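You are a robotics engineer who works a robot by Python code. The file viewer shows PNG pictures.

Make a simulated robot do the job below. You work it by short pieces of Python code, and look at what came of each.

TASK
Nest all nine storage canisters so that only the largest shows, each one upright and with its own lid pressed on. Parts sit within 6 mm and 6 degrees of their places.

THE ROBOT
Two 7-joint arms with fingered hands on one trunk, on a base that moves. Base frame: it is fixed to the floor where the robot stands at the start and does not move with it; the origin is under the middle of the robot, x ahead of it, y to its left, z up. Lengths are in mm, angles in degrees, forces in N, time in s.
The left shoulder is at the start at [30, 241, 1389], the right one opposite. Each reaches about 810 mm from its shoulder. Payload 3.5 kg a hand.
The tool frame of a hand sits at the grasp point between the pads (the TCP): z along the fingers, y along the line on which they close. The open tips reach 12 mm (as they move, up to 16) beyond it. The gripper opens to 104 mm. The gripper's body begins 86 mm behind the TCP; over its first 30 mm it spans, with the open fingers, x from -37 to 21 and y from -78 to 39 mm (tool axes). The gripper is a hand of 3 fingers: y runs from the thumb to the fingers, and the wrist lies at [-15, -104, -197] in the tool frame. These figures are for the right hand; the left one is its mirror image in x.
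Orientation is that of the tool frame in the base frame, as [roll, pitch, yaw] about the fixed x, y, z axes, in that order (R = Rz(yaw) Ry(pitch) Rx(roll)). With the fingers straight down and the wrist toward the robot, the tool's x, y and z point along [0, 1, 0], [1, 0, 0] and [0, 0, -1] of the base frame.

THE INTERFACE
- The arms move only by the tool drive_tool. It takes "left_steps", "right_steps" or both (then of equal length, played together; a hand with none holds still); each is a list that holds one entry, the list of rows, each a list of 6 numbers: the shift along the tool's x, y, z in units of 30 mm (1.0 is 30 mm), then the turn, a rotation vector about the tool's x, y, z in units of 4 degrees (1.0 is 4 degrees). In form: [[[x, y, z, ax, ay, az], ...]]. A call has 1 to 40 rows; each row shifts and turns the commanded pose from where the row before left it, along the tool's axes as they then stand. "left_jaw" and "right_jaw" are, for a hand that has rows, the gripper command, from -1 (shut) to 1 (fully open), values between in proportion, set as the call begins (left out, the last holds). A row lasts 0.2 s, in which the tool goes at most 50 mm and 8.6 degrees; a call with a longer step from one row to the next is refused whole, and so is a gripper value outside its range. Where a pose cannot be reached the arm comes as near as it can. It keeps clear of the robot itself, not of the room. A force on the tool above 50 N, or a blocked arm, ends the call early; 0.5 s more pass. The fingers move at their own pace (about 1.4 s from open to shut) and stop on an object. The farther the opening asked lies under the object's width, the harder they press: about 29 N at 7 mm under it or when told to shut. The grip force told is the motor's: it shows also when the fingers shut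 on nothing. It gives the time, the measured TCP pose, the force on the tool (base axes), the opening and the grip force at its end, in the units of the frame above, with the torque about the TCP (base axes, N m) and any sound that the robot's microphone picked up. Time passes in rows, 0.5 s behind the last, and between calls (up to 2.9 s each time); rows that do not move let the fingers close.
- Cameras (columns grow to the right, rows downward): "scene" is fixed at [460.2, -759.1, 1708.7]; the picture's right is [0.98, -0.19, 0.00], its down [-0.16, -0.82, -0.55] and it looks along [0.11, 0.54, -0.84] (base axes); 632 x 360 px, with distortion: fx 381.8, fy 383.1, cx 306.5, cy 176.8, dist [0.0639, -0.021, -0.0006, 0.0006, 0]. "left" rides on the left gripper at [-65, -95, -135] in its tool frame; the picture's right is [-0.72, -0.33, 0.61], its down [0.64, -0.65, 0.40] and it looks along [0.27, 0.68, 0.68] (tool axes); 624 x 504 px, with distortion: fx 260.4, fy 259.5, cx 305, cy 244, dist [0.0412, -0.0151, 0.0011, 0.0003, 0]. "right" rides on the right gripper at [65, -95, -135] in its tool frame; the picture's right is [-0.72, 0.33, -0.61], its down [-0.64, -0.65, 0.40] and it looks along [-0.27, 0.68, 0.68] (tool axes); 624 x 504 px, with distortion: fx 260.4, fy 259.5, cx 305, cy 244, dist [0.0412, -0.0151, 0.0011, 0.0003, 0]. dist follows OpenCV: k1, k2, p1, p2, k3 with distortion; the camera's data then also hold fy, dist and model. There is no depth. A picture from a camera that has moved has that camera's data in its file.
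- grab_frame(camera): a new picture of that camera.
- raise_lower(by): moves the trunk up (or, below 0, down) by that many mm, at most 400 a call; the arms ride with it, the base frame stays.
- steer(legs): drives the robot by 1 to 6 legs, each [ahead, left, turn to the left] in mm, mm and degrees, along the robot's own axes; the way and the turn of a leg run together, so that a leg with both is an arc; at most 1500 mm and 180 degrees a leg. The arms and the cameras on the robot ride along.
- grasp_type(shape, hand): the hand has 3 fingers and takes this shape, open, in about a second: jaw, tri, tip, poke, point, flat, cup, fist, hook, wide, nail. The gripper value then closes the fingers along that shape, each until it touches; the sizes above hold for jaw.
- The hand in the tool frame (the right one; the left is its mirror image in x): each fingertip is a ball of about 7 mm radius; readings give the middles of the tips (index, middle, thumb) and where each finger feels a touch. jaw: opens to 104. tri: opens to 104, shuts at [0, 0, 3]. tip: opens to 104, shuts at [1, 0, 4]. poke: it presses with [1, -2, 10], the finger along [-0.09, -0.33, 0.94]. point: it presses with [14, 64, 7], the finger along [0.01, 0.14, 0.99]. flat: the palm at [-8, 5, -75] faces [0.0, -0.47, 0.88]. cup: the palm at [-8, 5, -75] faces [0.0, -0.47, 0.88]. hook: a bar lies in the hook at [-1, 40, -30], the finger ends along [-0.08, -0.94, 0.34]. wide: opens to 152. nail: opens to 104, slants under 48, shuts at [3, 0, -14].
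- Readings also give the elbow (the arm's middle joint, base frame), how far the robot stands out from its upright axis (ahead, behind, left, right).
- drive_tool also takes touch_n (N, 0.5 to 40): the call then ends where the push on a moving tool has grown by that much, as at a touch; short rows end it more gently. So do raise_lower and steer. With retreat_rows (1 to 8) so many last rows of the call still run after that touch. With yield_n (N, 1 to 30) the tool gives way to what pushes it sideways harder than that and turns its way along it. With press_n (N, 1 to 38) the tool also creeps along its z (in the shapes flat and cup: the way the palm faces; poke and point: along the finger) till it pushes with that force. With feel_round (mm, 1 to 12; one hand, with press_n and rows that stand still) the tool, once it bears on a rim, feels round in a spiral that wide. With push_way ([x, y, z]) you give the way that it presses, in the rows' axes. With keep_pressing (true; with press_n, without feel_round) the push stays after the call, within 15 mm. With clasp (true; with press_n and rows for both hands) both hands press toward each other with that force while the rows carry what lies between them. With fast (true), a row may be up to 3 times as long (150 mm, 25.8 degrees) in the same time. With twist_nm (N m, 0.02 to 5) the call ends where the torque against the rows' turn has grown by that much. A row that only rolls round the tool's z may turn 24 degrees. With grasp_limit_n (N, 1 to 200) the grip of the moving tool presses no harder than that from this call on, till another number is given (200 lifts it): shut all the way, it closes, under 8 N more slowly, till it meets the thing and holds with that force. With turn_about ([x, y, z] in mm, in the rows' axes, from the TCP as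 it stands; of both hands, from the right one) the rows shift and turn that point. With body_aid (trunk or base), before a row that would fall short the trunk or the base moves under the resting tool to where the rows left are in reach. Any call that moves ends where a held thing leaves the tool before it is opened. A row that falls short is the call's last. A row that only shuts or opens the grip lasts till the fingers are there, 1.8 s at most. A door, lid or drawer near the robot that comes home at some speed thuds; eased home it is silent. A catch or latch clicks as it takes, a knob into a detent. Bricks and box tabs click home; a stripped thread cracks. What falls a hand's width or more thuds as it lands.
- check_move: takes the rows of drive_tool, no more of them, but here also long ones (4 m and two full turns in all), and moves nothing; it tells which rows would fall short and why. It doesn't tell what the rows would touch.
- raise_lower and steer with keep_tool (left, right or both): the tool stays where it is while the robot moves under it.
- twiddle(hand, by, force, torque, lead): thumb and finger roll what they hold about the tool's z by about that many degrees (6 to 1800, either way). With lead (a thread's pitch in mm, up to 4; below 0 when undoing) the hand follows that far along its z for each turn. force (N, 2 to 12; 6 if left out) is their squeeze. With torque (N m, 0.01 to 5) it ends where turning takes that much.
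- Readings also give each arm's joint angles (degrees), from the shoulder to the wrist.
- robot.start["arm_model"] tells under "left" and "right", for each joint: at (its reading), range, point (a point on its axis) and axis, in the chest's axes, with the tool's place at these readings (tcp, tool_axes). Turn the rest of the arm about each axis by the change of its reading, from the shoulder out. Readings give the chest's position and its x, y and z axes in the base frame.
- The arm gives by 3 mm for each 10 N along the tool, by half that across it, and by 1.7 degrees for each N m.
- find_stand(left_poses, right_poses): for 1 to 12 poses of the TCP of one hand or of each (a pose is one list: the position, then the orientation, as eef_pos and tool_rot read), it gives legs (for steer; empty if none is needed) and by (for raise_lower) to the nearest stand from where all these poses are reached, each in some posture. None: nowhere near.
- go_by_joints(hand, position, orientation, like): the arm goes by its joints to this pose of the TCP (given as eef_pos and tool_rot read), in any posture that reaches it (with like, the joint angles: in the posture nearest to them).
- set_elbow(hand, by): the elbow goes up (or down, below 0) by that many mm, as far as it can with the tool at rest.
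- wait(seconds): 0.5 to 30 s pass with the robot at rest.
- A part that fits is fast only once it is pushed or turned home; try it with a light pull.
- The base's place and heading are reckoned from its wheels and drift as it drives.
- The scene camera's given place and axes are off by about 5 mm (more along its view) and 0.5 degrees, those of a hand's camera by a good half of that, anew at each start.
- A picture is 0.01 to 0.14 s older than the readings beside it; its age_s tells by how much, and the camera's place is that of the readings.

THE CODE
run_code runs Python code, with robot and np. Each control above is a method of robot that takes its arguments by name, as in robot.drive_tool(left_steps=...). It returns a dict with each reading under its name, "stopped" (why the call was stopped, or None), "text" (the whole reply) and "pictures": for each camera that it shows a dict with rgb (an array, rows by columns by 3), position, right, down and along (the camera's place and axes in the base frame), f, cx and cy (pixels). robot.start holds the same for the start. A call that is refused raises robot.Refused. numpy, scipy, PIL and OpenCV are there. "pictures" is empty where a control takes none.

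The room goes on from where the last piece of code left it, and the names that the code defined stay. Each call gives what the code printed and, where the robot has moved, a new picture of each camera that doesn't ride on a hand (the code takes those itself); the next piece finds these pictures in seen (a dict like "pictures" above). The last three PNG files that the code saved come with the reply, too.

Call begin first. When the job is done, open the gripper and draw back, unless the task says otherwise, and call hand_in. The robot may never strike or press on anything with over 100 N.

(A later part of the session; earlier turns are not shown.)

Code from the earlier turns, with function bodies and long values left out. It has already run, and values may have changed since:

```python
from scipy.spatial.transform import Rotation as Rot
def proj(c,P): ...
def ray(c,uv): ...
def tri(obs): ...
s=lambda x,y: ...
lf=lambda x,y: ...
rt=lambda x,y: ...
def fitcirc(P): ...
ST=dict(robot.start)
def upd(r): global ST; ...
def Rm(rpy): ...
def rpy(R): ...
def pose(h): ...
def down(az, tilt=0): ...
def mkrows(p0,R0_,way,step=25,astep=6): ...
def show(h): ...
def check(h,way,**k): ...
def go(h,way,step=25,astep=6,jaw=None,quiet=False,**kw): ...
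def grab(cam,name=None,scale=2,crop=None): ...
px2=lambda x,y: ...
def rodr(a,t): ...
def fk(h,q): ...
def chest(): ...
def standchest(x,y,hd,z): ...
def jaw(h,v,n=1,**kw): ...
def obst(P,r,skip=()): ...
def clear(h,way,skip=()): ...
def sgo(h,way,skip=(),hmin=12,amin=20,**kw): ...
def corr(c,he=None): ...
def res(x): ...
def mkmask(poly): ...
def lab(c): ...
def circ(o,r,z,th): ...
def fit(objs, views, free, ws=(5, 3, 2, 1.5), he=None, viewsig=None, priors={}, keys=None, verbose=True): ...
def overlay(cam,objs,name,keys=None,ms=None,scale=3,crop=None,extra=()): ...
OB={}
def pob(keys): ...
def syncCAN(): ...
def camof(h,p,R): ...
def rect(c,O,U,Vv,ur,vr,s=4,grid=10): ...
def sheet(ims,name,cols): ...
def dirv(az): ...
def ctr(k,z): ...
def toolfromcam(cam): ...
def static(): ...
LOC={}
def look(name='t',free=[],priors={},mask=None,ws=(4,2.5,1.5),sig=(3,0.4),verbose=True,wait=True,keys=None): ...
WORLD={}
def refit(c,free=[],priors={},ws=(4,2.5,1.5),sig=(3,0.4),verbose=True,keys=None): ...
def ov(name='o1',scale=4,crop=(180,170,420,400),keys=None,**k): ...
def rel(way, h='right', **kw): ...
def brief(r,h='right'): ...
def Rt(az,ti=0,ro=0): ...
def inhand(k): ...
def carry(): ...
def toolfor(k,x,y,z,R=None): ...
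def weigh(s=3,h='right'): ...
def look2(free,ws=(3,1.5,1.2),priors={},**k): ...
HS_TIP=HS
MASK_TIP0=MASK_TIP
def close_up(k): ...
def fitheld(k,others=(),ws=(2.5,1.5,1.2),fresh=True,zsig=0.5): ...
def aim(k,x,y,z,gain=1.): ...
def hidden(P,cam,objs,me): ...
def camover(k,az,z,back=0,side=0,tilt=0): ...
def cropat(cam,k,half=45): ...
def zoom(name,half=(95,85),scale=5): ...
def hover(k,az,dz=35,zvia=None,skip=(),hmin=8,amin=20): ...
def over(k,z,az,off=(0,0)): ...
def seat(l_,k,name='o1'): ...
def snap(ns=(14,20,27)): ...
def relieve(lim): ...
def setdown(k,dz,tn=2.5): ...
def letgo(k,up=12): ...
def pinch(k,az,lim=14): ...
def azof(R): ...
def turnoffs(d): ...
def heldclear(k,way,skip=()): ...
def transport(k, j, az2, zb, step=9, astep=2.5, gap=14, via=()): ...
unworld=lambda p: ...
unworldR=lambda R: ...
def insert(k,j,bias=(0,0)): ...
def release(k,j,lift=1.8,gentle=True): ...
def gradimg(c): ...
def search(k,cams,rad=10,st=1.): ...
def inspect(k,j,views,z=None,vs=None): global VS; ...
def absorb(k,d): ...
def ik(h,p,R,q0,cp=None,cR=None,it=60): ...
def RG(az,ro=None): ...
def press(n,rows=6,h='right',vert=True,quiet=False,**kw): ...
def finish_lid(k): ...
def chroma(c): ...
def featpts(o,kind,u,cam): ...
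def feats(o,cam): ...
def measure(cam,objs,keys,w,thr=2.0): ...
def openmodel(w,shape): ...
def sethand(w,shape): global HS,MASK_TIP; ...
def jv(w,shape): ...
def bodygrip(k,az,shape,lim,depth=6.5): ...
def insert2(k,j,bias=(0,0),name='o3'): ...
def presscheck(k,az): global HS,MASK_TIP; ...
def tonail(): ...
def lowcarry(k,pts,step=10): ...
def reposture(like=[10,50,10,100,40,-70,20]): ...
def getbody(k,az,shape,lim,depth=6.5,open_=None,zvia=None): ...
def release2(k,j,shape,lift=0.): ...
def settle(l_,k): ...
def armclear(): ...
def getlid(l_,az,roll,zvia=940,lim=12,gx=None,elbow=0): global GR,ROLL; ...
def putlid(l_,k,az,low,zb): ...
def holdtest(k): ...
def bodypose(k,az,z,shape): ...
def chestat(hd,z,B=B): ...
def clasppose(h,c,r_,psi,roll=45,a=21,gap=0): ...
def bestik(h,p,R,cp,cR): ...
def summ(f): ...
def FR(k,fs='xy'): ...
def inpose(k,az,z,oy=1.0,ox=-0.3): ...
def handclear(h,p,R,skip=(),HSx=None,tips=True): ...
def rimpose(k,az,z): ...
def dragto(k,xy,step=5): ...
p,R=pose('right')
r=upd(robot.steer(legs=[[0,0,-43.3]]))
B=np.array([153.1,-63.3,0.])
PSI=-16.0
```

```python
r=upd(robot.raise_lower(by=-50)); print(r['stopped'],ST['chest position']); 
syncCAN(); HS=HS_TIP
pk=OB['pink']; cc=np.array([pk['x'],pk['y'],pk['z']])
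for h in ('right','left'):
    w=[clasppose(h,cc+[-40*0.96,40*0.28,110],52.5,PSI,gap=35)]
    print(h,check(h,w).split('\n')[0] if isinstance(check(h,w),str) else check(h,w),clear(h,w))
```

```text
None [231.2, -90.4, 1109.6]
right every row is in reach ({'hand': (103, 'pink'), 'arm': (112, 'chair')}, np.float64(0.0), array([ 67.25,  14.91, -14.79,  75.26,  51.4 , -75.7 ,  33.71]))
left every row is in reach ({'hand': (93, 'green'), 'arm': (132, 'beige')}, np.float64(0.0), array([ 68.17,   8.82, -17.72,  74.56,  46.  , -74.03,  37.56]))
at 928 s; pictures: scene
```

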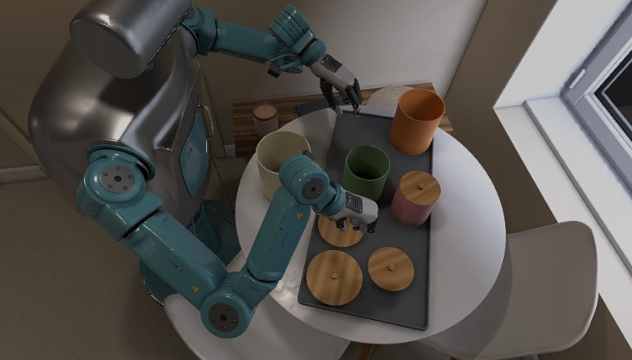

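```python
for h in ('right','left'):
    w=[clasppose(h,cc+[-40*0.96,40*0.28,110],52.5,PSI,gap=35)]
    r=sgo(h,w,quiet=True); show(h)
c=look(verbose=True,ws=(6,3,1.5))
zoom('o1',half=(300,240),scale=1.8)
cl=grab('left','l',scale=1.7)
print(ST['right_fingertips'],ST['left_fingertips'])
```

```text
right t 930.2 pos [793.8, -376.5, 967.2] rot [-179.5, -45.0, 73.8] F [0.2, -0.5, 0.6] T [0.0, 0.04, 0.01] open 24.4 grip 0.1 elbow [410.2, -467.4, 959.8] q [67.9, 16.5, -17.2, 74.7, 53.6, -74.5, 34.4] chest [232.4, -89.5, 1108.3] stop None
left t 932.6 pos [845.1, -196.5, 972.7] rot [-179.7, 44.9, 74.3] F [-0.3, 0.0, 0.5] T [-0.04, 0.01, -0.01] open 29.0 grip 0.0 elbow [583.1, 117.6, 968.4] q [69.9, 12.3, -23.6, 74.1, 50.3, -71.0, 40.7] chest [231.3, -89.3, 1109.3] stop None
n 704 med|r| 0.251 inl 0.81
tool in model [ 794.48 -372.9   969.33] [-179.48  -44.7    74.15] minus reading [0.88 3.8  2.43] [-0.11 -0.03  0.39]
[[0.0, 20.8, 3.6], [-9.4, -3.7, -47.0], [-0.4, -21.6, 3.0]] [[-0.1, 19.7, 3.7], [9.3, -4.3, -47.3], [-0.1, -21.1, 2.4]]
at 933 s; pictures: scene, o1.png, l.png
```

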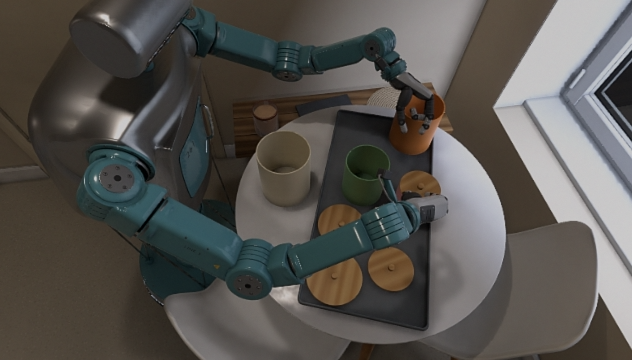

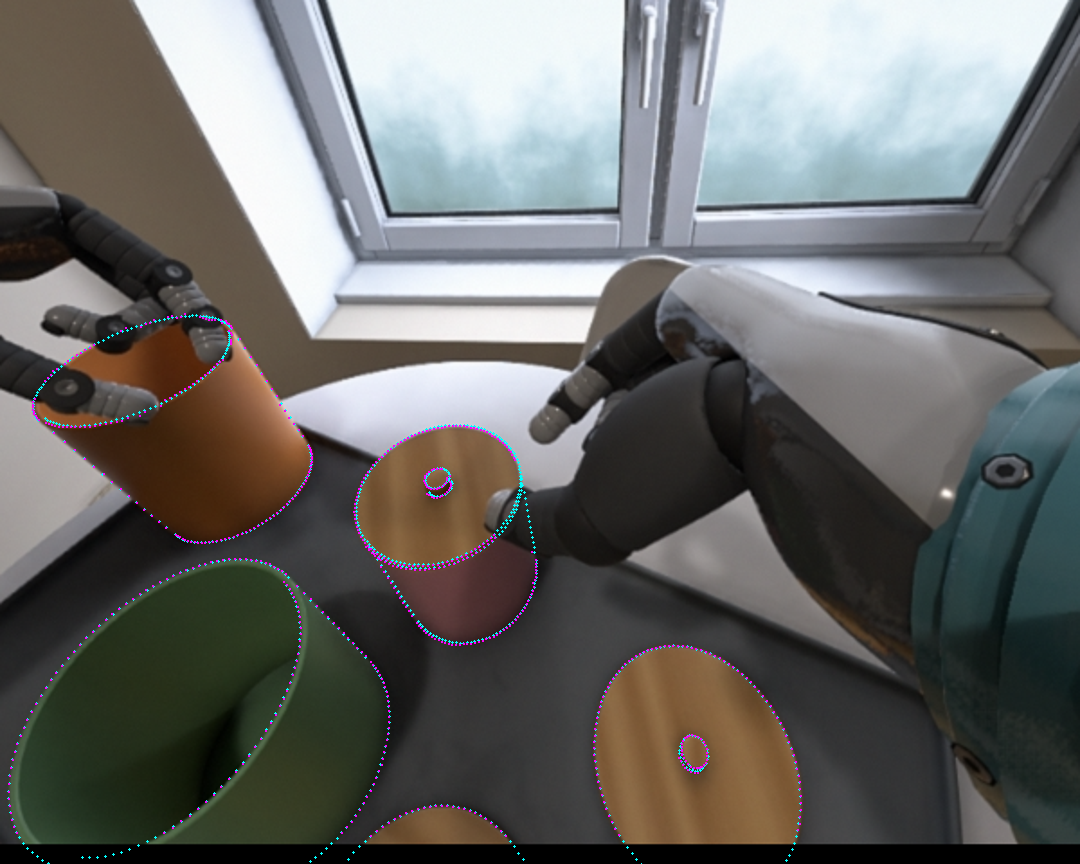

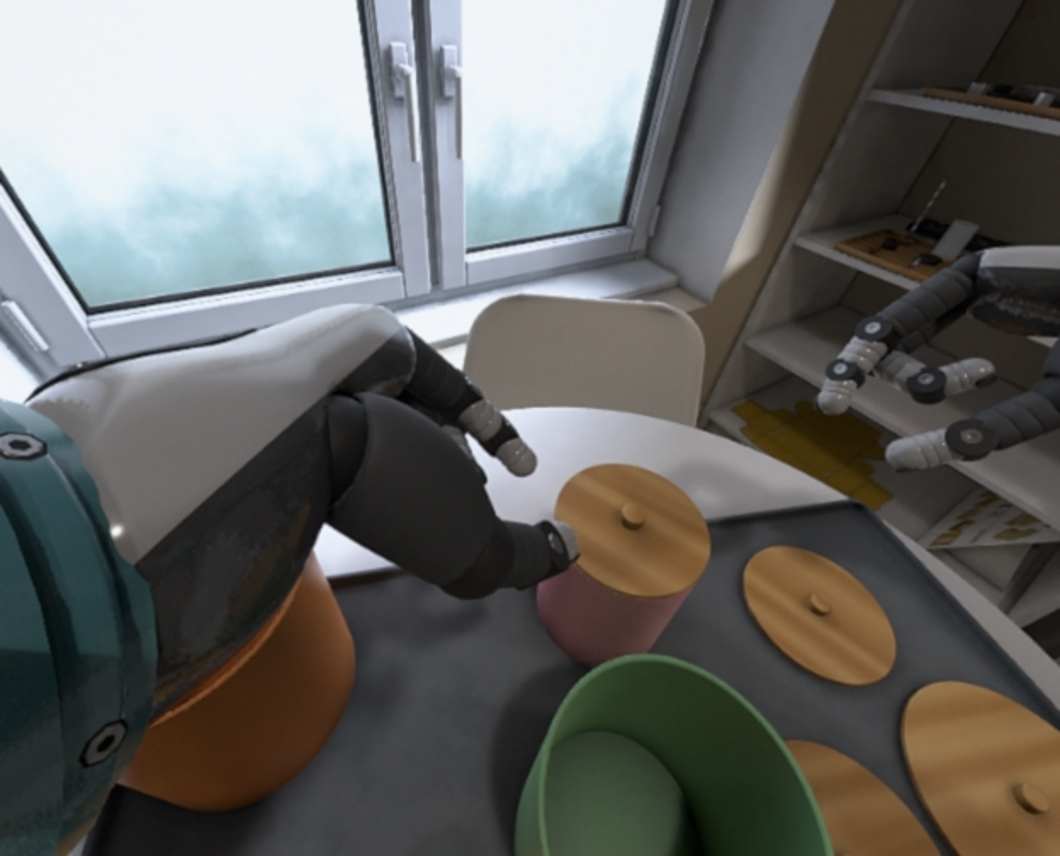

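```python
import cv2
from PIL import Image
print(LOC.keys())
def T_bm():
    p,R=pose('right'); dR=LOC['R']@R.T; return dR,LOC['p']-dR@p
def tipsm(h):
    dR,dp=T_bm(); p,R=pose(h); return [dR@(p+R@np.array(t))+dp for t in ST[h+'_fingertips']]
def drawtips(name='o2',sc=5):
    cam=LOC['cam']; P=np.array(tipsm('left')+tipsm('right')); uv=np.array([proj(cam,p_) for p_ in P]).reshape(-1,2)
    im=cv2.resize(LOC['raw']['rgb'],None,fx=sc,fy=sc,interpolation=cv2.INTER_CUBIC)
    im=(255*(im/255.)**0.7).astype(np.uint8)
    for p_,(u,v) in zip(P,uv):
        rr=7*260/np.dot(p_-cam['position'],cam['along'])
        cv2.circle(im,(int((u+.5)*sc),int((v+.5)*sc)),int(rr*sc),(0,255,0),1)
    x0,y0=np.maximum(uv.min(0)-30,0).astype(int); x1,y1=(uv.max(0)+30).astype(int)
    Image.fromarray(im[y0*sc:y1*sc,x0*sc:x1*sc]).save(name+'.png'); return P
print(drawtips(sc=4))
```

```text
dict_keys(['p', 'R', 'cam', 'M', 'raw'])
[[ 863.59 -200.74  970.31]
 [ 852.06 -153.16  999.79]
 [ 824.55 -188.86  971.34]
 [ 815.18 -376.01  966.64]
 [ 780.47 -410.26  996.15]
 [ 774.14 -365.37  967.06]]
at 933 s; pictures: o2.png
```

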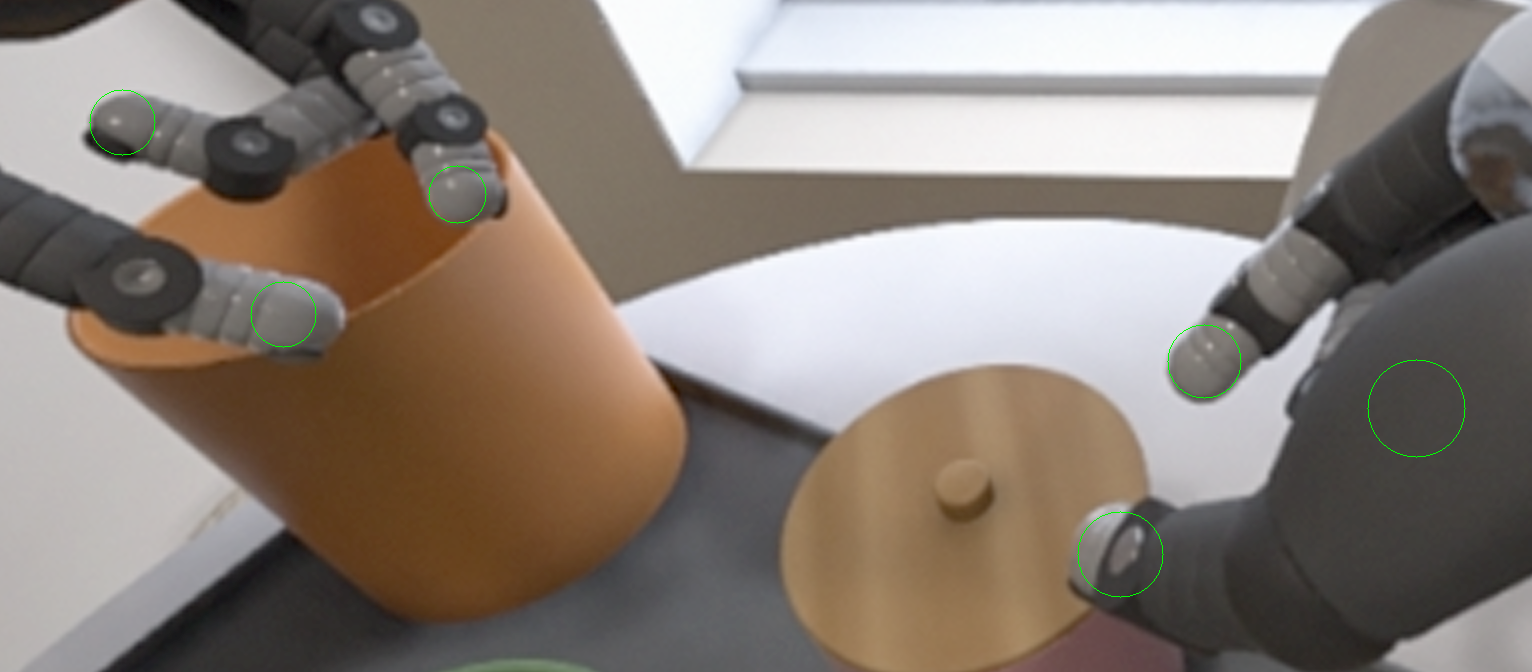

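```python
def posem(h):
    dR,dp=TBM; p,R=pose(h); return dR@p+dp,dR@R
def rows1(p0,R0_,p1,R1,n):
    rv=Rot.from_matrix(R0_.T@R1).as_rotvec()/n; out=[]; R=R0_.copy(); d=(p1-p0)/n
    for i in range(n):
        out.append([float(v) for v in np.r_[R.T@d/30,np.degrees(rv)/4]]); R=R@Rot.from_rotvec(rv).as_matrix()
    return out
def b2(r=None):
    for h in ('right','left'):
        p,R=posem(h)
        print(' ',h,'p',p.round(1),'rot',np.round(rpy(R),1),'F',ST.get(h+'_mean force',ST[h+'_contact_force']),'T',ST[h+'_ft_torque'],'open',ST[h+'_opening'],'touch',ST.get(h+'_touch'))
    if r is not None:
        print('  stopped:',r['stopped'],[l for l in r['text'].split('\n') if not any(l.startswith(s_) for s_ in ('left_','right_','t:','chest','stands','robot x','trunk','left j','right j'))])
def both(T,step=10,astep=3,hold=0,quiet=False,**kw):
    cur={h:posem(h) for h in T}
    n=max(max(np.linalg.norm(T[h][0]-cur[h][0])/step,np.degrees(np.linalg.norm(Rot.from_matrix(cur[h][1].T@T[h][1]).as_rotvec()))/astep) for h in T)
    n=int(max(1,np.ceil(n))); assert n+hold<=40
    a={h+'_steps':[rows1(*cur[h],*T[h],n)+[[0.]*6]*hold] for h in T}
    r=robot.drive_tool(**a,**kw); fresh(r)
    if not quiet: b2(r)
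    return r
def fresh(r):
    for k in [k for k in ST if k.endswith('_touch') or k.endswith('mean force')]: ST.pop(k)
    upd(r)
def look2h(**kw):
    global TBM
    kw.setdefault('verbose',False); c=look(**kw); TBM=T_bm(); return c
def CP(c,r_,gap,a=21,**kw): return {h:clasppose(h,c,r_,PSI,a=a,gap=gap,**kw) for h in ('right','left')}
TBM=T_bm()
cc=np.array([pk['x'],pk['y'],pk['z']])
for h in ('right','left'):
    w=[CP(cc+[0,0,30],52.5,18)[h],CP(cc+[0,0,-10],52.5,12)[h]]
    print(h,check(h,w).split('\n')[0],clear(h,w,skip=('pink',)))
r=both(CP(cc+[0,0,30],52.5,18),step=12)
look2h(free=FR('pink')); print(pk['x'],pk['y']); cc=np.array([pk['x'],pk['y'],pk['z']])
r=both(CP(cc+[0,0,-10],52.5,12),step=5,touch_n=4)
look2h(free=FR('pink')); print(pk['x'],pk['y']); b2()
print({h:v[0] for h,v in CP(cc+[0,0,-10],52.5,12).items()})
zoom('o1',half=(300,240),scale=1.8)
cl=grab('left','l',scale=1.7)
```

```text
right every row is in reach ({'hand': (101, 'table'), 'arm': (145, 'chair')}, np.float64(0.0), array([ 66.26,   9.26, -18.38,  50.96,  54.82, -56.61,  17.1 ]))
left every row is in reach ({'hand': (20, 'orange'), 'arm': (51, 'orange')}, np.float64(0.0), array([ 68.31,   4.64, -24.67,  48.47,  52.85, -51.96,  22.68]))
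  right p [ 836.3 -371.   893.6] rot [179.8 -45.4  73.7] F [0.0, 0.6, -0.2] T [0.04, 0.02, 0.0] open 24.4 touch None
  left p [ 875.1 -223.8  890.5] rot [-179.8   45.1   73.9] F [-0.1, -0.7, 0.2] T [0.04, 0.01, -0.02] open 29.0 touch None
  stopped: None []
856.206604414017 -296.006473561255
  right p [ 837.9 -363.3  849. ] rot [179.9 -44.7  74.3] F [0.1, 0.2, 0.4] T [0.0, -0.03, 0.02] open 24.4 touch None
  left p [ 878.4 -227.5  852.3] rot [179.6  45.2  73.9] F [0.9, 0.2, -0.4] T [-0.02, -0.01, -0.01] open 29.0 touch None
  stopped: None []
856.321149107334 -295.9039727625556
  right p [ 837.  -364.2  850.9] rot [180.  -44.9  74.1] F [-0.13, -0.23, 0.1] T [-0.03, -0.01, -0.01] open 24.4 touch None
  left p [ 877.9 -228.4  854.5] rot [179.7  44.8  73.8] F [-0.17, 0.18, -0.23] T [0.03, 0.02, 0.0] open 29.0 touch None
{'right': array([ 836.81, -363.64,  850.98]), 'left': array([ 875.6 , -228.37,  850.98])}
at 938 s; pictures: scene, o1.png, l.png
```

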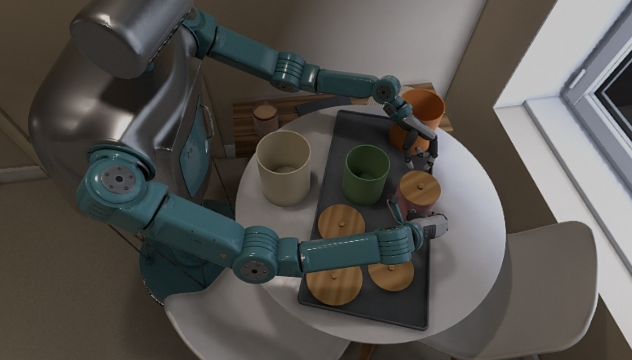

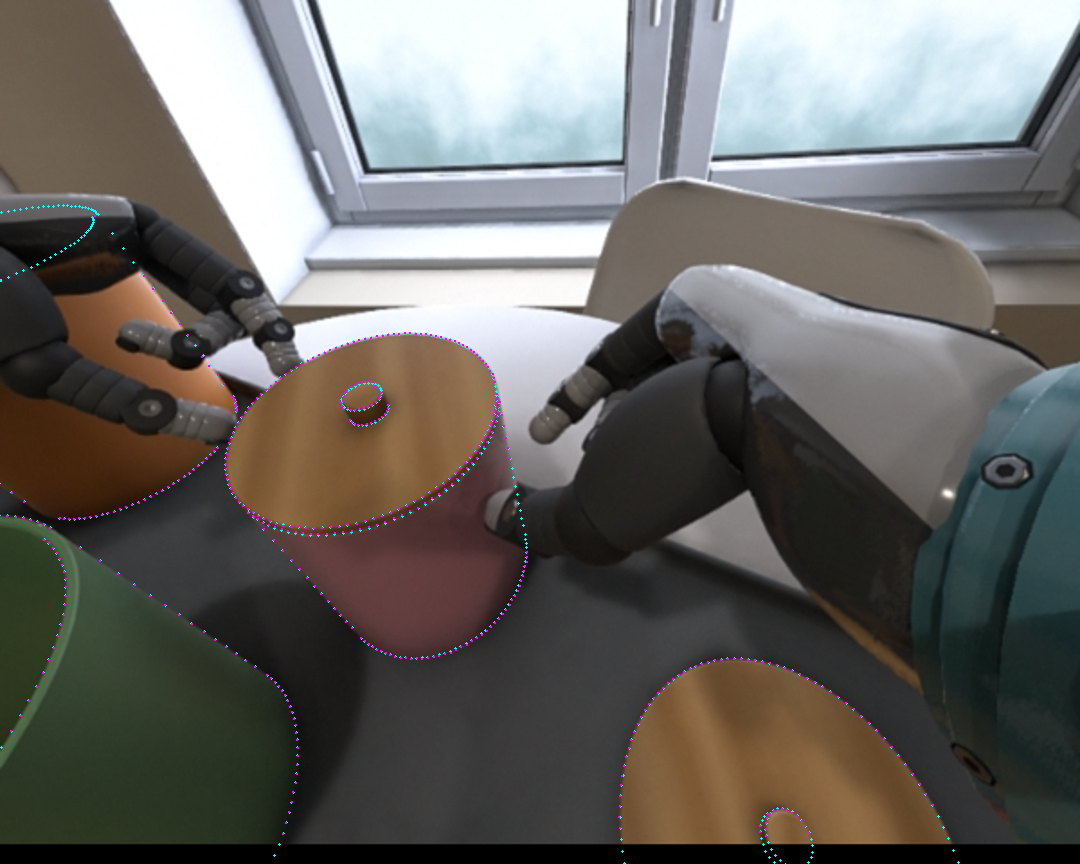

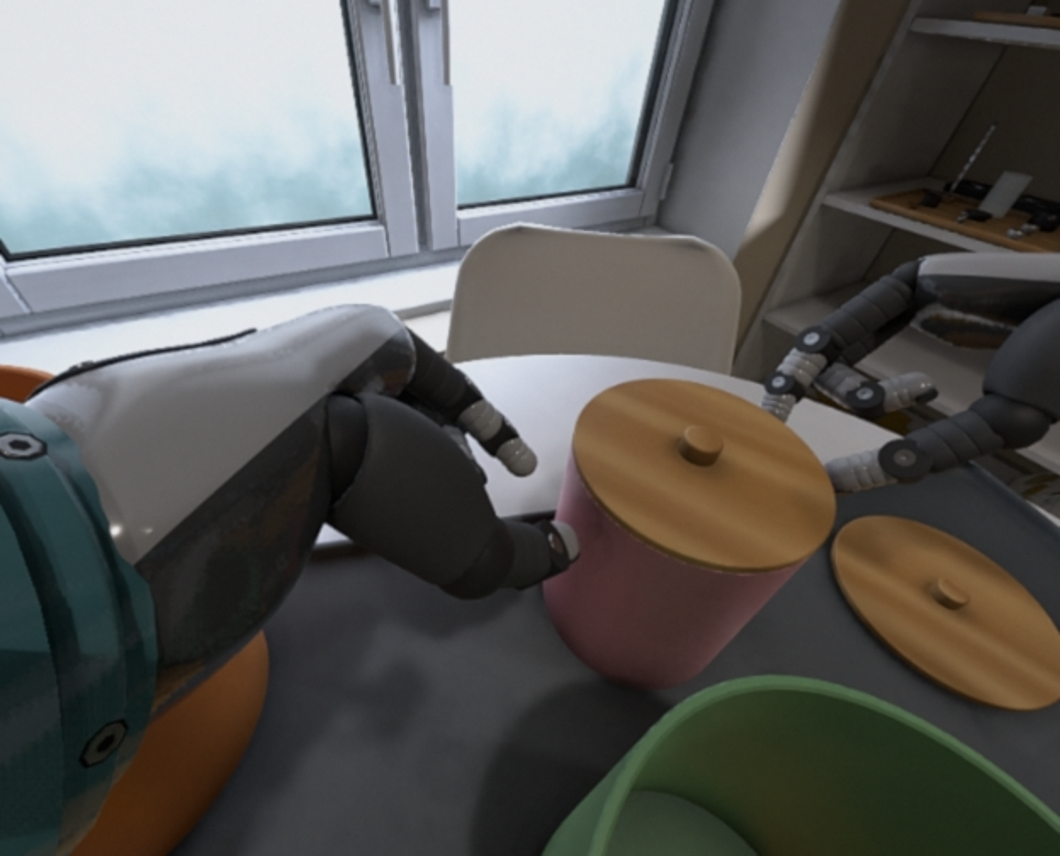

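```python
r=both(CP(cc+[0,0,-11],52.5,4),step=3,touch_n=3,hold=2)
look2h(free=FR('pink')); print(pk['x'],pk['y']); cc=np.array([pk['x'],pk['y'],pk['z']])
r=both(CP(cc+[0,0,-11],52.5,3),step=1.5,touch_n=3,hold=2)
print({h:v[0] for h,v in CP(cc+[0,0,-11],52.5,3).items()})
def mid_in_right():
    pr,Rr=pose('right'); pl,Rl=pose('left'); return [float(v) for v in Rr.T@((pl-pr)/2)]
def clasp(n,d=(0,0,0),rot=(0,0,0),step=5,astep=1,hold=0,pre=0,quiet=False,about=None,**kw):
    # rigid move of both hands: d (model axes, mm), rot (rotvec deg, model axes) about the middle
    dR,_=TBM; d=dR.T@np.array(d,float); rot=dR.T@np.array(rot,float)
    m=int(np.ceil(max(np.linalg.norm(d)/step,np.linalg.norm(rot)/astep)))
    a={}
    for h in ('right','left'):
        R=pose(h)[1].copy(); rows=[[0.]*6]*pre
        for i in range(m):
            rv=R.T@rot/m; rows.append([float(v) for v in np.r_[R.T@d/m/30,rv/4]]); R=R@Rot.from_rotvec(np.radians(rv)).as_matrix()
        a[h+'_steps']=[rows+[[0.]*6]*hold]
    r=robot.drive_tool(**a,press_n=n,clasp=True,turn_about=mid_in_right(),**kw); fresh(r)
    if not quiet: b2(r)
    return r
r=clasp(12,hold=8)
print(r['text'])
```

```text
right p [ 839.4 -357.1  851.3] rot [-179.9  -44.9   74. ] F [0.0, 0.24, 0.04] T [0.03, 0.04, 0.03] open 24.4 touch None
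  left p [ 873.4 -236.3  849.2] rot [179.7  44.8  73.8] F [0.23, 0.13, -0.4] T [0.0, -0.01, -0.01] open 29.0 touch None
  stopped: None []
856.2981021003907 -296.04431828927454
  right p [ 839.1 -353.6  849.7] rot [-179.9  -44.9   73.8] F [-0.13, 0.35, 0.24] T [0.02, -0.01, 0.01] open 24.4 touch None
  left p [ 873.2 -236.7  851. ] rot [-179.7   45.4   74.3] F [0.06, -0.05, 0.02] T [-0.01, 0.04, 0.01] open 29.0 touch None
  stopped: None []
{'right': array([ 839.39, -355.03,  849.98]), 'left': array([ 873.21, -237.06,  849.98])}
  right p [ 840.6 -350.   851.2] rot [-179.8  -44.8   73.5] F [-2.67, -9.49, 0.8] T [-0.06, 0.09, 0.01] open 25.4 touch [[3.5, 19.4, 10.7], None, [-0.9, -19.9, 10.9]]
  left p [ 873.  -242.6  850.7] rot [-179.7   44.6   74.5] F [2.96, 9.23, 0.58] T [0.04, -0.06, -0.01] open 27.2 touch [[-2.8, 21.0, 11.0], None, [0.6, -21.8, 10.0]]
  stopped: None []
t: 943.7
left_eef_pos: [873.0, -247.6, 849.7]
left_tool_rot: [-179.9, 44.6, 74.1]
left_contact_force: [4.5, 11.7, -0.2]
left_mean force: [2.96, 9.23, 0.58]
left_ft_torque: [0.04, -0.06, -0.01]
left_opening: 27.2
left_gripper_force: 1.2
left_shape: tip
left_fingertips: [[-0.1, 19.7, 3.7], [8.2, -3.8, -52.4], [5.7, -20.0, 2.3]]
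left_touch: [[-2.8, 21.0, 11.0], -, [0.6, -21.8, 10.0]]
left_joint angles: [70.0, 3.8, -29.0, 46.5, 53.8, -49.6, 25.0]
left_elbow: [574.5, 70.8, 963.3]
right_eef_pos: [840.1, -354.8, 850.2]
right_tool_rot: [-180.0, -44.8, 73.4]
right_contact_force: [-3.6, -11.3, 1.9]
right_mean force: [-2.67, -9.49, 0.8]
right_ft_torque: [-0.06, 0.09, 0.01]
right_opening: 25.4
right_gripper_force: 3.0
right_shape: tip
right_fingertips: [[-0.7, 19.4, 2.3], [-8.6, -3.4, -53.0], [-3.2, -18.7, 1.2]]
right_touch: [[3.5, 19.4, 10.7], -, [-0.9, -19.9, 10.9]]
right_joint angles: [65.7, 8.1, -18.7, 52.3, 52.4, -56.1, 19.5]
right_elbow: [419.7, -429.0, 946.9]
left joints allow a turn about the tool's z of: [20.0, -50.0]
right joints allow a turn about the tool's z of: [60.0, -30.0]
trunk travel left (down, up): [-203.0, 551.0]
robot x, y, heading: [153.1, -63.3, -15.9]
stands out: [785.0, 240.0, 316.0, 336.0]
chest position: [232.7, -90.2, 1108.3]
chest axes: [[0.9392, -0.2647, -0.2187], [0.2713, 0.9625, 0.0001], [0.2105, -0.0594, 0.9758]]
at 944 s; pictures: scene
```

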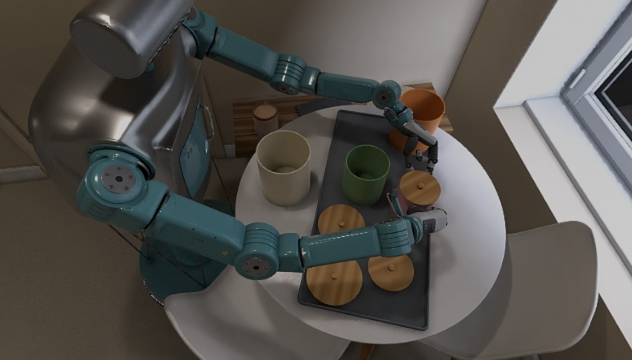

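```python
def fitcan(k,z=True,name=None,ws=(4,2.5,1.5)):
    o=OB[k]; o['held']=True
    c=look2h()
    refit(LOC['raw'],free=FR(k,('x','y','z','tx','ty')),ws=ws,verbose=False)
    global TBM; TBM=T_bm()
    Rk=Rot.from_rotvec(np.radians([o['tx'],o['ty'],0])).as_matrix()
    bot=np.array([o['x'],o['y'],o['z']])-Rk[:,2]*o['h']
    print(k,{f:round(float(o[f]),2) for f in ('x','y','z','tx','ty')},'bottom',bot.round(1))
    pr=posem('right')[0]; pl=posem('left')[0]; print('   top - hands mid',(np.array([o['x'],o['y'],o['z']])-(pr+pl)/2).round(2),'span',np.linalg.norm(pr-pl).round(1),'dz l-r',round(pl[2]-pr[2],1))
    if name: zoom(name,half=(200,160),scale=2.6)
    return bot
bot=fitcan('pink'); b2(); print(ST['right_fingertips'],ST['left_fingertips'])
r=clasp(22,hold=10)
bot=fitcan('pink',name='o1'); b2(); print(ST['right_fingertips'],ST['left_fingertips'])
```

```text
pink {'x': 855.86, 'y': -295.11, 'z': 859.34, 'tx': -0.14, 'ty': 0.15} bottom [ 855.5 -295.4  737.3]
   top - hands mid [-2.06  1.31  8.72] span 111.6 dz l-r -0.8
  right p [ 842.2 -350.   851. ] rot [180.  -44.8  73.7] F [-2.46, -11.23, 0.43] T [-0.06, 0.03, -0.08] open 26.0 touch [[1.6, 20.0, 10.9], None, [-0.8, -21.1, 10.9]]
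  left p [ 873.6 -242.9  850.2] rot [-179.9   44.8   74.3] F [3.65, 11.18, 0.21] T [0.06, 0.0, -0.01] open 28.0 touch [[-2.5, 21.3, 10.5], None, [1.2, -21.8, 10.5]]
[[0.4, 18.8, 3.3], [-8.6, -3.4, -53.0], [-4.1, -19.3, 2.1]] [[-0.1, 19.7, 3.7], [8.1, -4.4, -49.9], [5.7, -20.0, 2.3]]
  right p [ 845.1 -348.3  851.7] rot [-179.9  -44.5   73.4] F [-5.82, -19.28, 1.88] T [-0.11, 0.15, -0.03] open 27.4 touch [[2.2, 23.8, 11.3], None, [-1.5, -23.3, 10.1]]
  left p [ 873.8 -245.7  850.3] rot [-179.6   44.5   74.9] F [5.67, 19.86, 1.69] T [0.14, -0.1, 0.11] open 27.3 touch [[-2.1, 23.1, 12.1], None, [4.1, -23.8, 10.3]]
  stopped: None []
pink {'x': 855.94, 'y': -295.23, 'z': 859.36, 'tx': -0.17, 'ty': 0.13} bottom [ 855.7 -295.6  737.4]
   top - hands mid [-1.33  1.78  8.64] span 106.4 dz l-r -1.5
  right p [ 843.2 -348.3  851.5] rot [-179.9  -44.5   73.4] F [-6.26, -20.33, 2.45] T [-0.12, 0.0, -0.11] open 26.3 touch [[1.6, 23.3, 12.3], None, [-2.1, -23.5, 9.8]]
  left p [ 871.4 -245.7  849.9] rot [-179.7   44.4   74.8] F [6.75, 20.27, 1.33] T [0.16, -0.02, 0.05] open 29.9 touch [[-1.8, 24.0, 11.5], None, [4.2, -22.6, 9.9]]
[[-0.3, 21.9, 4.8], [-9.1, -3.0, -53.5], [-6.0, -21.4, 2.8]] [[0.6, 22.3, 3.7], [8.4, -3.7, -50.2], [7.3, -21.5, 2.1]]
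at 947 s; pictures: scene, o1.png
```

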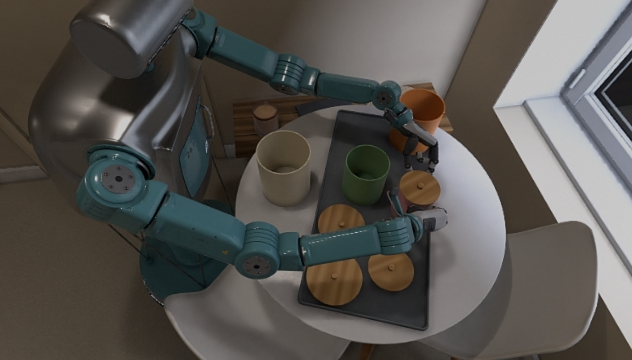

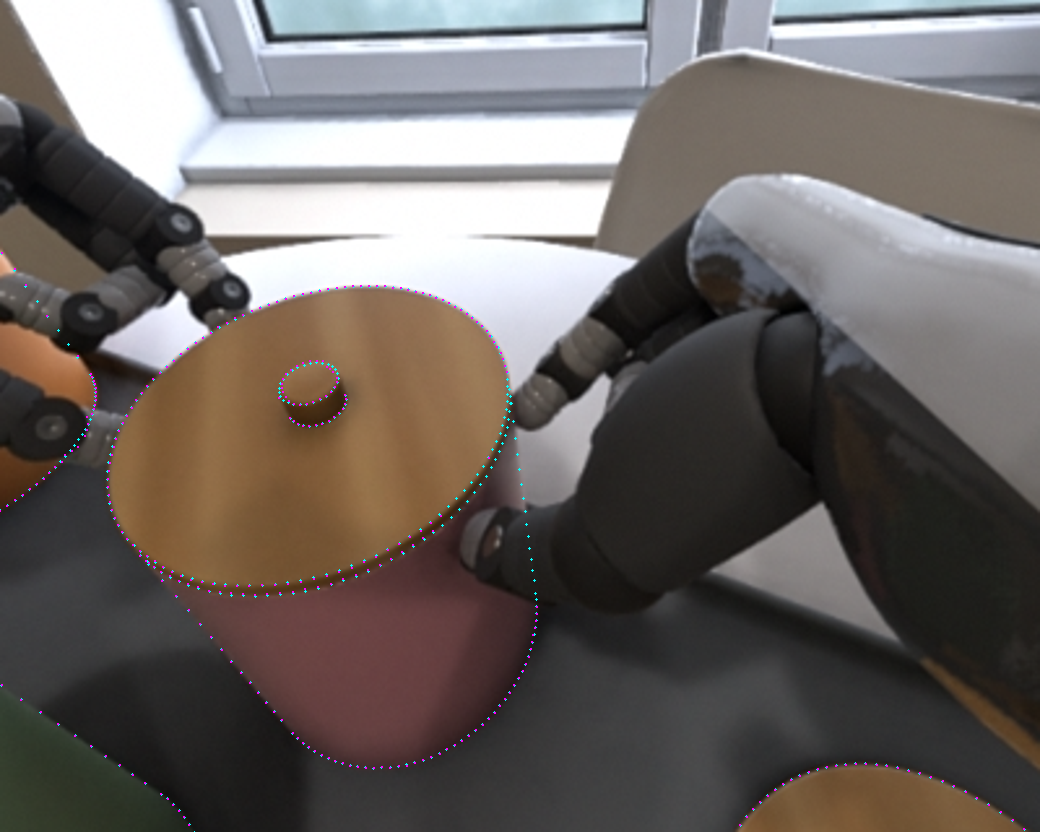

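```python
def shiftob(k,d):
    o=OB[k]; o['x']+=d[0]; o['y']+=d[1]; o['z']+=d[2]
r=clasp(24,d=(0,0,14),step=2,hold=4)
shiftob('pink',(0,0,10))
bot=fitcan('pink',name='o1',ws=(6,4,2.5,1.5)); b2(); print(ST['right_fingertips'],ST['left_fingertips'])
fresh(robot.wait(seconds=5))
bot=fitcan('pink'); b2()
```

```text
right p [ 842.1 -345.3  860.7] rot [-179.8  -44.2   73.4] F [-6.23, -22.31, -2.35] T [-0.21, 0.05, 0.01] open 28.3 touch [[2.2, 22.9, 10.1], None, [-8.3, -26.9, 9.7]]
  left p [ 871.2 -247.6  861.2] rot [-179.7   44.    75.1] F [6.49, 22.53, -2.09] T [0.22, -0.04, 0.01] open 26.5 touch [[-2.0, 23.9, 11.3], None, [6.9, -23.8, 9.5]]
  stopped: None []
pink {'x': 852.01, 'y': -294.82, 'z': 866.9, 'tx': -0.44, 'ty': -2.62} bottom [ 857.6 -295.8  745. ]
   top - hands mid [-7.09  1.82  4.8 ] span 102.0 dz l-r 0.6
  right p [ 844.4 -345.5  861.8] rot [-179.9  -44.2   73.3] F [-6.66, -21.45, -1.91] T [-0.17, 0.06, 0.0] open 28.7 touch [[1.6, 23.7, 10.2], None, [-8.0, -26.2, 10.4]]
  left p [ 873.8 -247.8  862.4] rot [-179.8   44.    74.8] F [6.75, 21.68, -2.54] T [0.23, -0.1, 0.01] open 28.6 touch [[-1.6, 24.1, 11.0], None, [7.4, -24.6, 10.2]]
[[-0.7, 22.8, 4.3], [-8.1, -2.8, -53.3], [-9.7, -22.9, 2.6]] [[0.6, 22.3, 3.7], [9.0, -4.3, -55.3], [10.0, -21.3, 2.1]]
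pink {'x': 851.2, 'y': -294.34, 'z': 866.4, 'tx': -0.47, 'ty': -3.01} bottom [ 857.6 -295.3  744.6]
   top - hands mid [-8.35  1.98  4.37] span 101.9 dz l-r 0.9
  right p [ 844.4 -344.9  861.6] rot [-179.7  -44.2   73.3] F [-6.21, -20.73, -2.41] T [-0.2, 0.12, 0.01] open 28.8 touch [[2.1, 23.0, 10.3], None, [-7.9, -25.7, 9.5]]
  left p [ 874.7 -247.7  862.5] rot [-179.8   44.1   74.8] F [6.43, 20.51, -2.08] T [0.17, -0.09, -0.02] open 28.0 touch [[-2.3, 24.5, 10.7], None, [8.7, -26.3, 9.6]]
at 956 s; pictures: scene, o1.png
```

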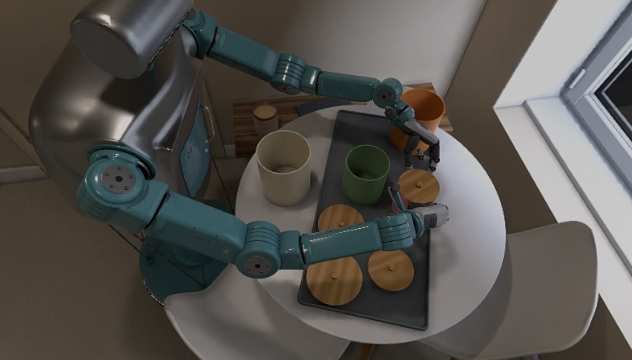

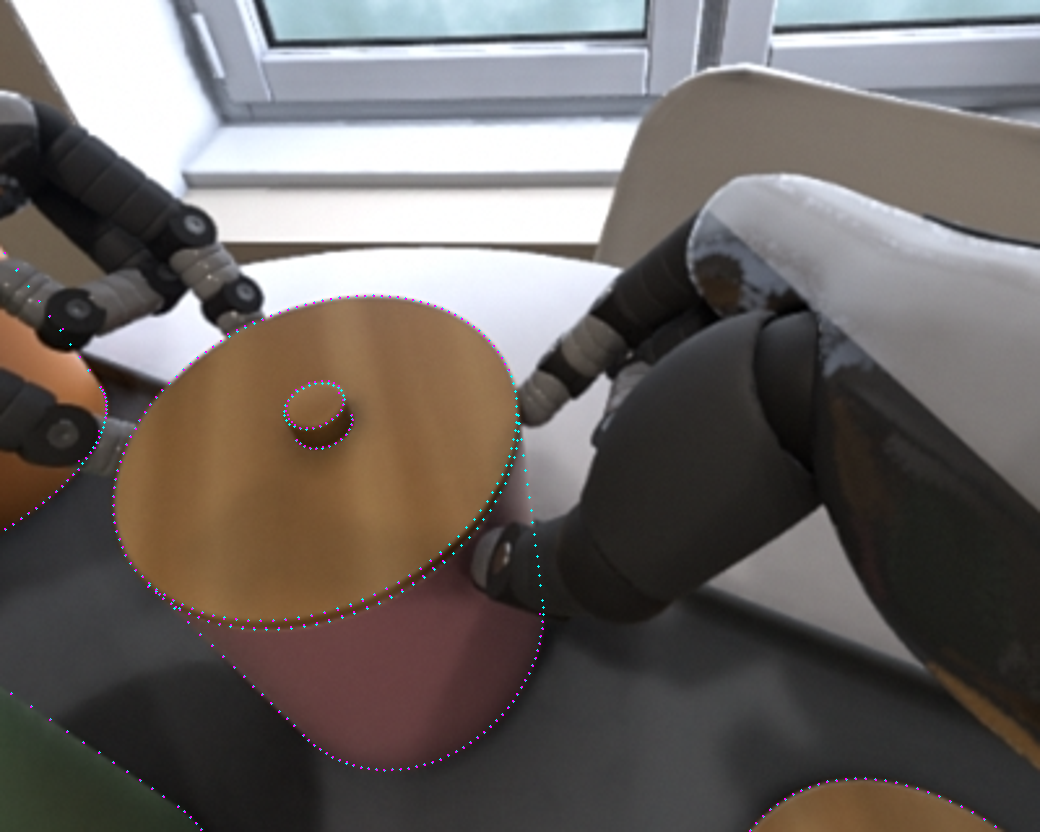

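```python
def handsmid(): return (posem('right')[0]+posem('left')[0])/2
def cmove(k,n,d=(0,0,0),rot=(0,0,0),**kw):
    o=OB[k]; m0=handsmid(); top=np.array([o['x'],o['y'],o['z']])
    r=clasp(n,d=d,rot=rot,**kw)
    Q=Rot.from_rotvec(np.radians(rot)).as_matrix(); t=handsmid()+Q@(top-m0)
    o.update(x=t[0],y=t[1],z=t[2],tx=o['tx']+rot[0],ty=o['ty']+rot[1]); return r
o=OB['pink']
r=cmove('pink',23,d=(0,0,4),rot=(-o['tx'],-o['ty'],0),astep=0.7,hold=3)
bot=fitcan('pink'); 
fresh(robot.wait(seconds=5))
bot=fitcan('pink',name='o1'); b2(); print(ST['right_fingertips'],ST['left_fingertips'])
```

```text
right p [ 846.1 -344.2  866.7] rot [-176.3  -43.6   70.8] F [-6.41, -22.08, -2.07] T [-0.21, 0.07, 0.0] open 28.8 touch [[2.6, 23.6, 9.7], None, [-9.3, -24.5, 10.0]]
  left p [ 875.  -248.3  865.2] rot [-175.7   44.1   77.8] F [6.31, 22.09, -2.68] T [0.21, -0.07, -0.05] open 27.7 touch [[-2.2, 22.9, 10.6], None, [8.6, -24.2, 9.1]]
  stopped: None []
pink {'x': 851.96, 'y': -293.75, 'z': 871.1, 'tx': -1.05, 'ty': -0.68} bottom [ 853.4 -296.   749.1]
   top - hands mid [-7.39  2.55  4.88] span 100.2 dz l-r -1.8
pink {'x': 851.82, 'y': -293.62, 'z': 870.79, 'tx': -1.21, 'ty': -0.7} bottom [ 853.3 -296.2  748.8]
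   top - hands mid [-7.47  2.63  4.67] span 100.1 dz l-r -1.7
  right p [ 844.9 -344.2  867. ] rot [-176.3  -43.6   70.7] F [-6.65, -22.03, -2.66] T [-0.2, 0.05, 0.01] open 28.8 touch [[1.7, 23.5, 10.3], None, [-8.8, -24.9, 8.9]]
  left p [ 873.7 -248.3  865.3] rot [-175.7   44.2   77.8] F [6.4, 21.82, -2.51] T [0.18, -0.11, -0.01] open 25.7 touch [[-2.7, 22.7, 10.1], None, [9.2, -24.8, 9.4]]
[[-0.7, 22.8, 4.3], [-8.3, -3.1, -55.2], [-11.0, -23.1, 2.1]] [[0.9, 23.5, 5.4], [9.2, -3.1, -48.8], [12.1, -23.4, 1.7]]
at 964 s; pictures: scene, o1.png
```

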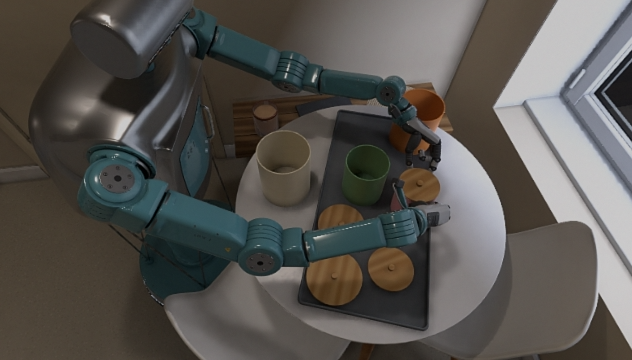

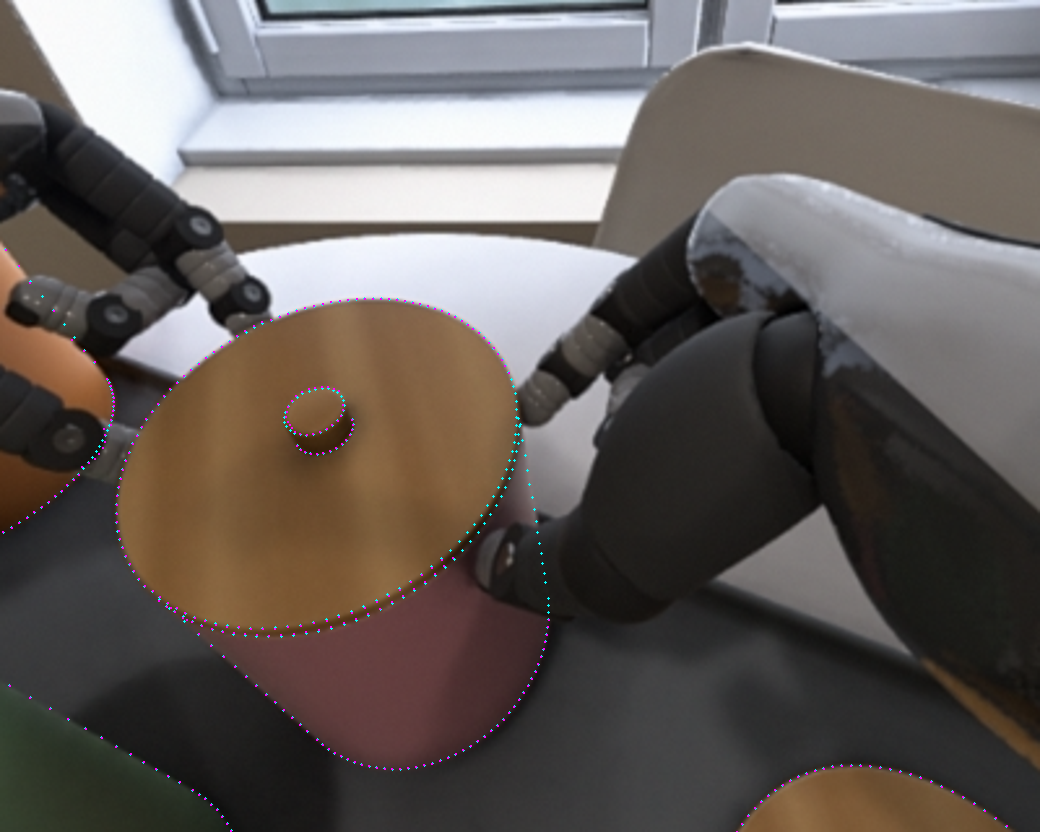

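```python
o=OB['pink']; g=OB['green']
def chk2(ds):
    for h in ('right','left'):
        p,R=pose(h); w=[]; 
        for d in ds: p=p+np.array(d,float); w.append((p,R))
        print(h,check(h,w).split('\n')[0],clear(h,w,skip=('pink',)))
dz=g['z']+14+o['h']-o['z']; dxy=(g['x']-o['x'],g['y']-o['y'],0)
chk2([(0,0,dz),dxy,(0,0,-115)])
r=cmove('pink',23,d=(0,0,dz),rot=(-o['tx'],-o['ty'],0),step=8,hold=1)
bot=fitcan('pink')
if r['stopped'] is None and bot[2]>g['z']+8:
    r=cmove('pink',23,d=(g['x']-o['x'],g['y']-o['y'],0),step=7,hold=2)
    bot=fitcan('pink',name='o1')
cl=grab('left','l',scale=1.7)
```

```text
right every row is in reach ({'hand': (6, 'green'), 'arm': (82, 'chair')}, np.float64(0.0), array([ 49.41,  12.39, -25.75,  99.78,  37.67, -73.77,  53.13]))
left every row is in reach ({'hand': (5, 'green'), 'arm': (90, 'orange')}, np.float64(0.0), array([ 50.15,  22.1 , -25.96,  99.39,  48.64, -69.92,  50.77]))
  right p [ 846.  -342.6 1005.2] rot [-174.5  -44.7   69.5] F [-6.5, -21.1, -2.6] T [-0.23, 0.08, 0.02] open 28.8 touch [[2.7, 24.2, 10.0], None, [-9.7, -25.2, 10.2]]
  left p [ 872.7 -248.9 1004.1] rot [-174.3   43.5   78.8] F [5.8, 21.9, -1.8] T [0.2, -0.09, -0.05] open 25.2 touch [[-1.8, 21.8, 8.8], None, [8.6, -25.2, 8.7]]
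  stopped: None []
pink {'x': 851.92, 'y': -293.35, 'z': 1009.47, 'tx': -0.11, 'ty': -0.11} bottom [ 852.2 -293.6  887.5]
   top - hands mid [-6.5   3.25  5.66] span 97.5 dz l-r -1.3
  right p [ 733.3 -253.3 1006.9] rot [-174.9  -44.9   69.5] F [-6.18, -22.43, -2.63] T [-0.22, 0.06, -0.04] open 28.8 touch [[2.2, 24.4, 11.0], None, [-9.5, -25.3, 9.9]]
  left p [ 762.7 -159.1 1004.8] rot [-174.5   43.7   78.5] F [5.73, 22.54, -2.61] T [0.22, -0.07, -0.09] open 25.0 touch [[-1.7, 22.2, 8.2], None, [10.3, -24.7, 8.1]]
  stopped: None []
pink {'x': 742.17, 'y': -203.68, 'z': 1012.48, 'tx': -0.93, 'ty': 0.06} bottom [ 742.  -205.7  890.5]
   top - hands mid [-7.3   3.37  5.13] span 98.7 dz l-r -1.9
at 974 s; pictures: scene, o1.png, l.png
```

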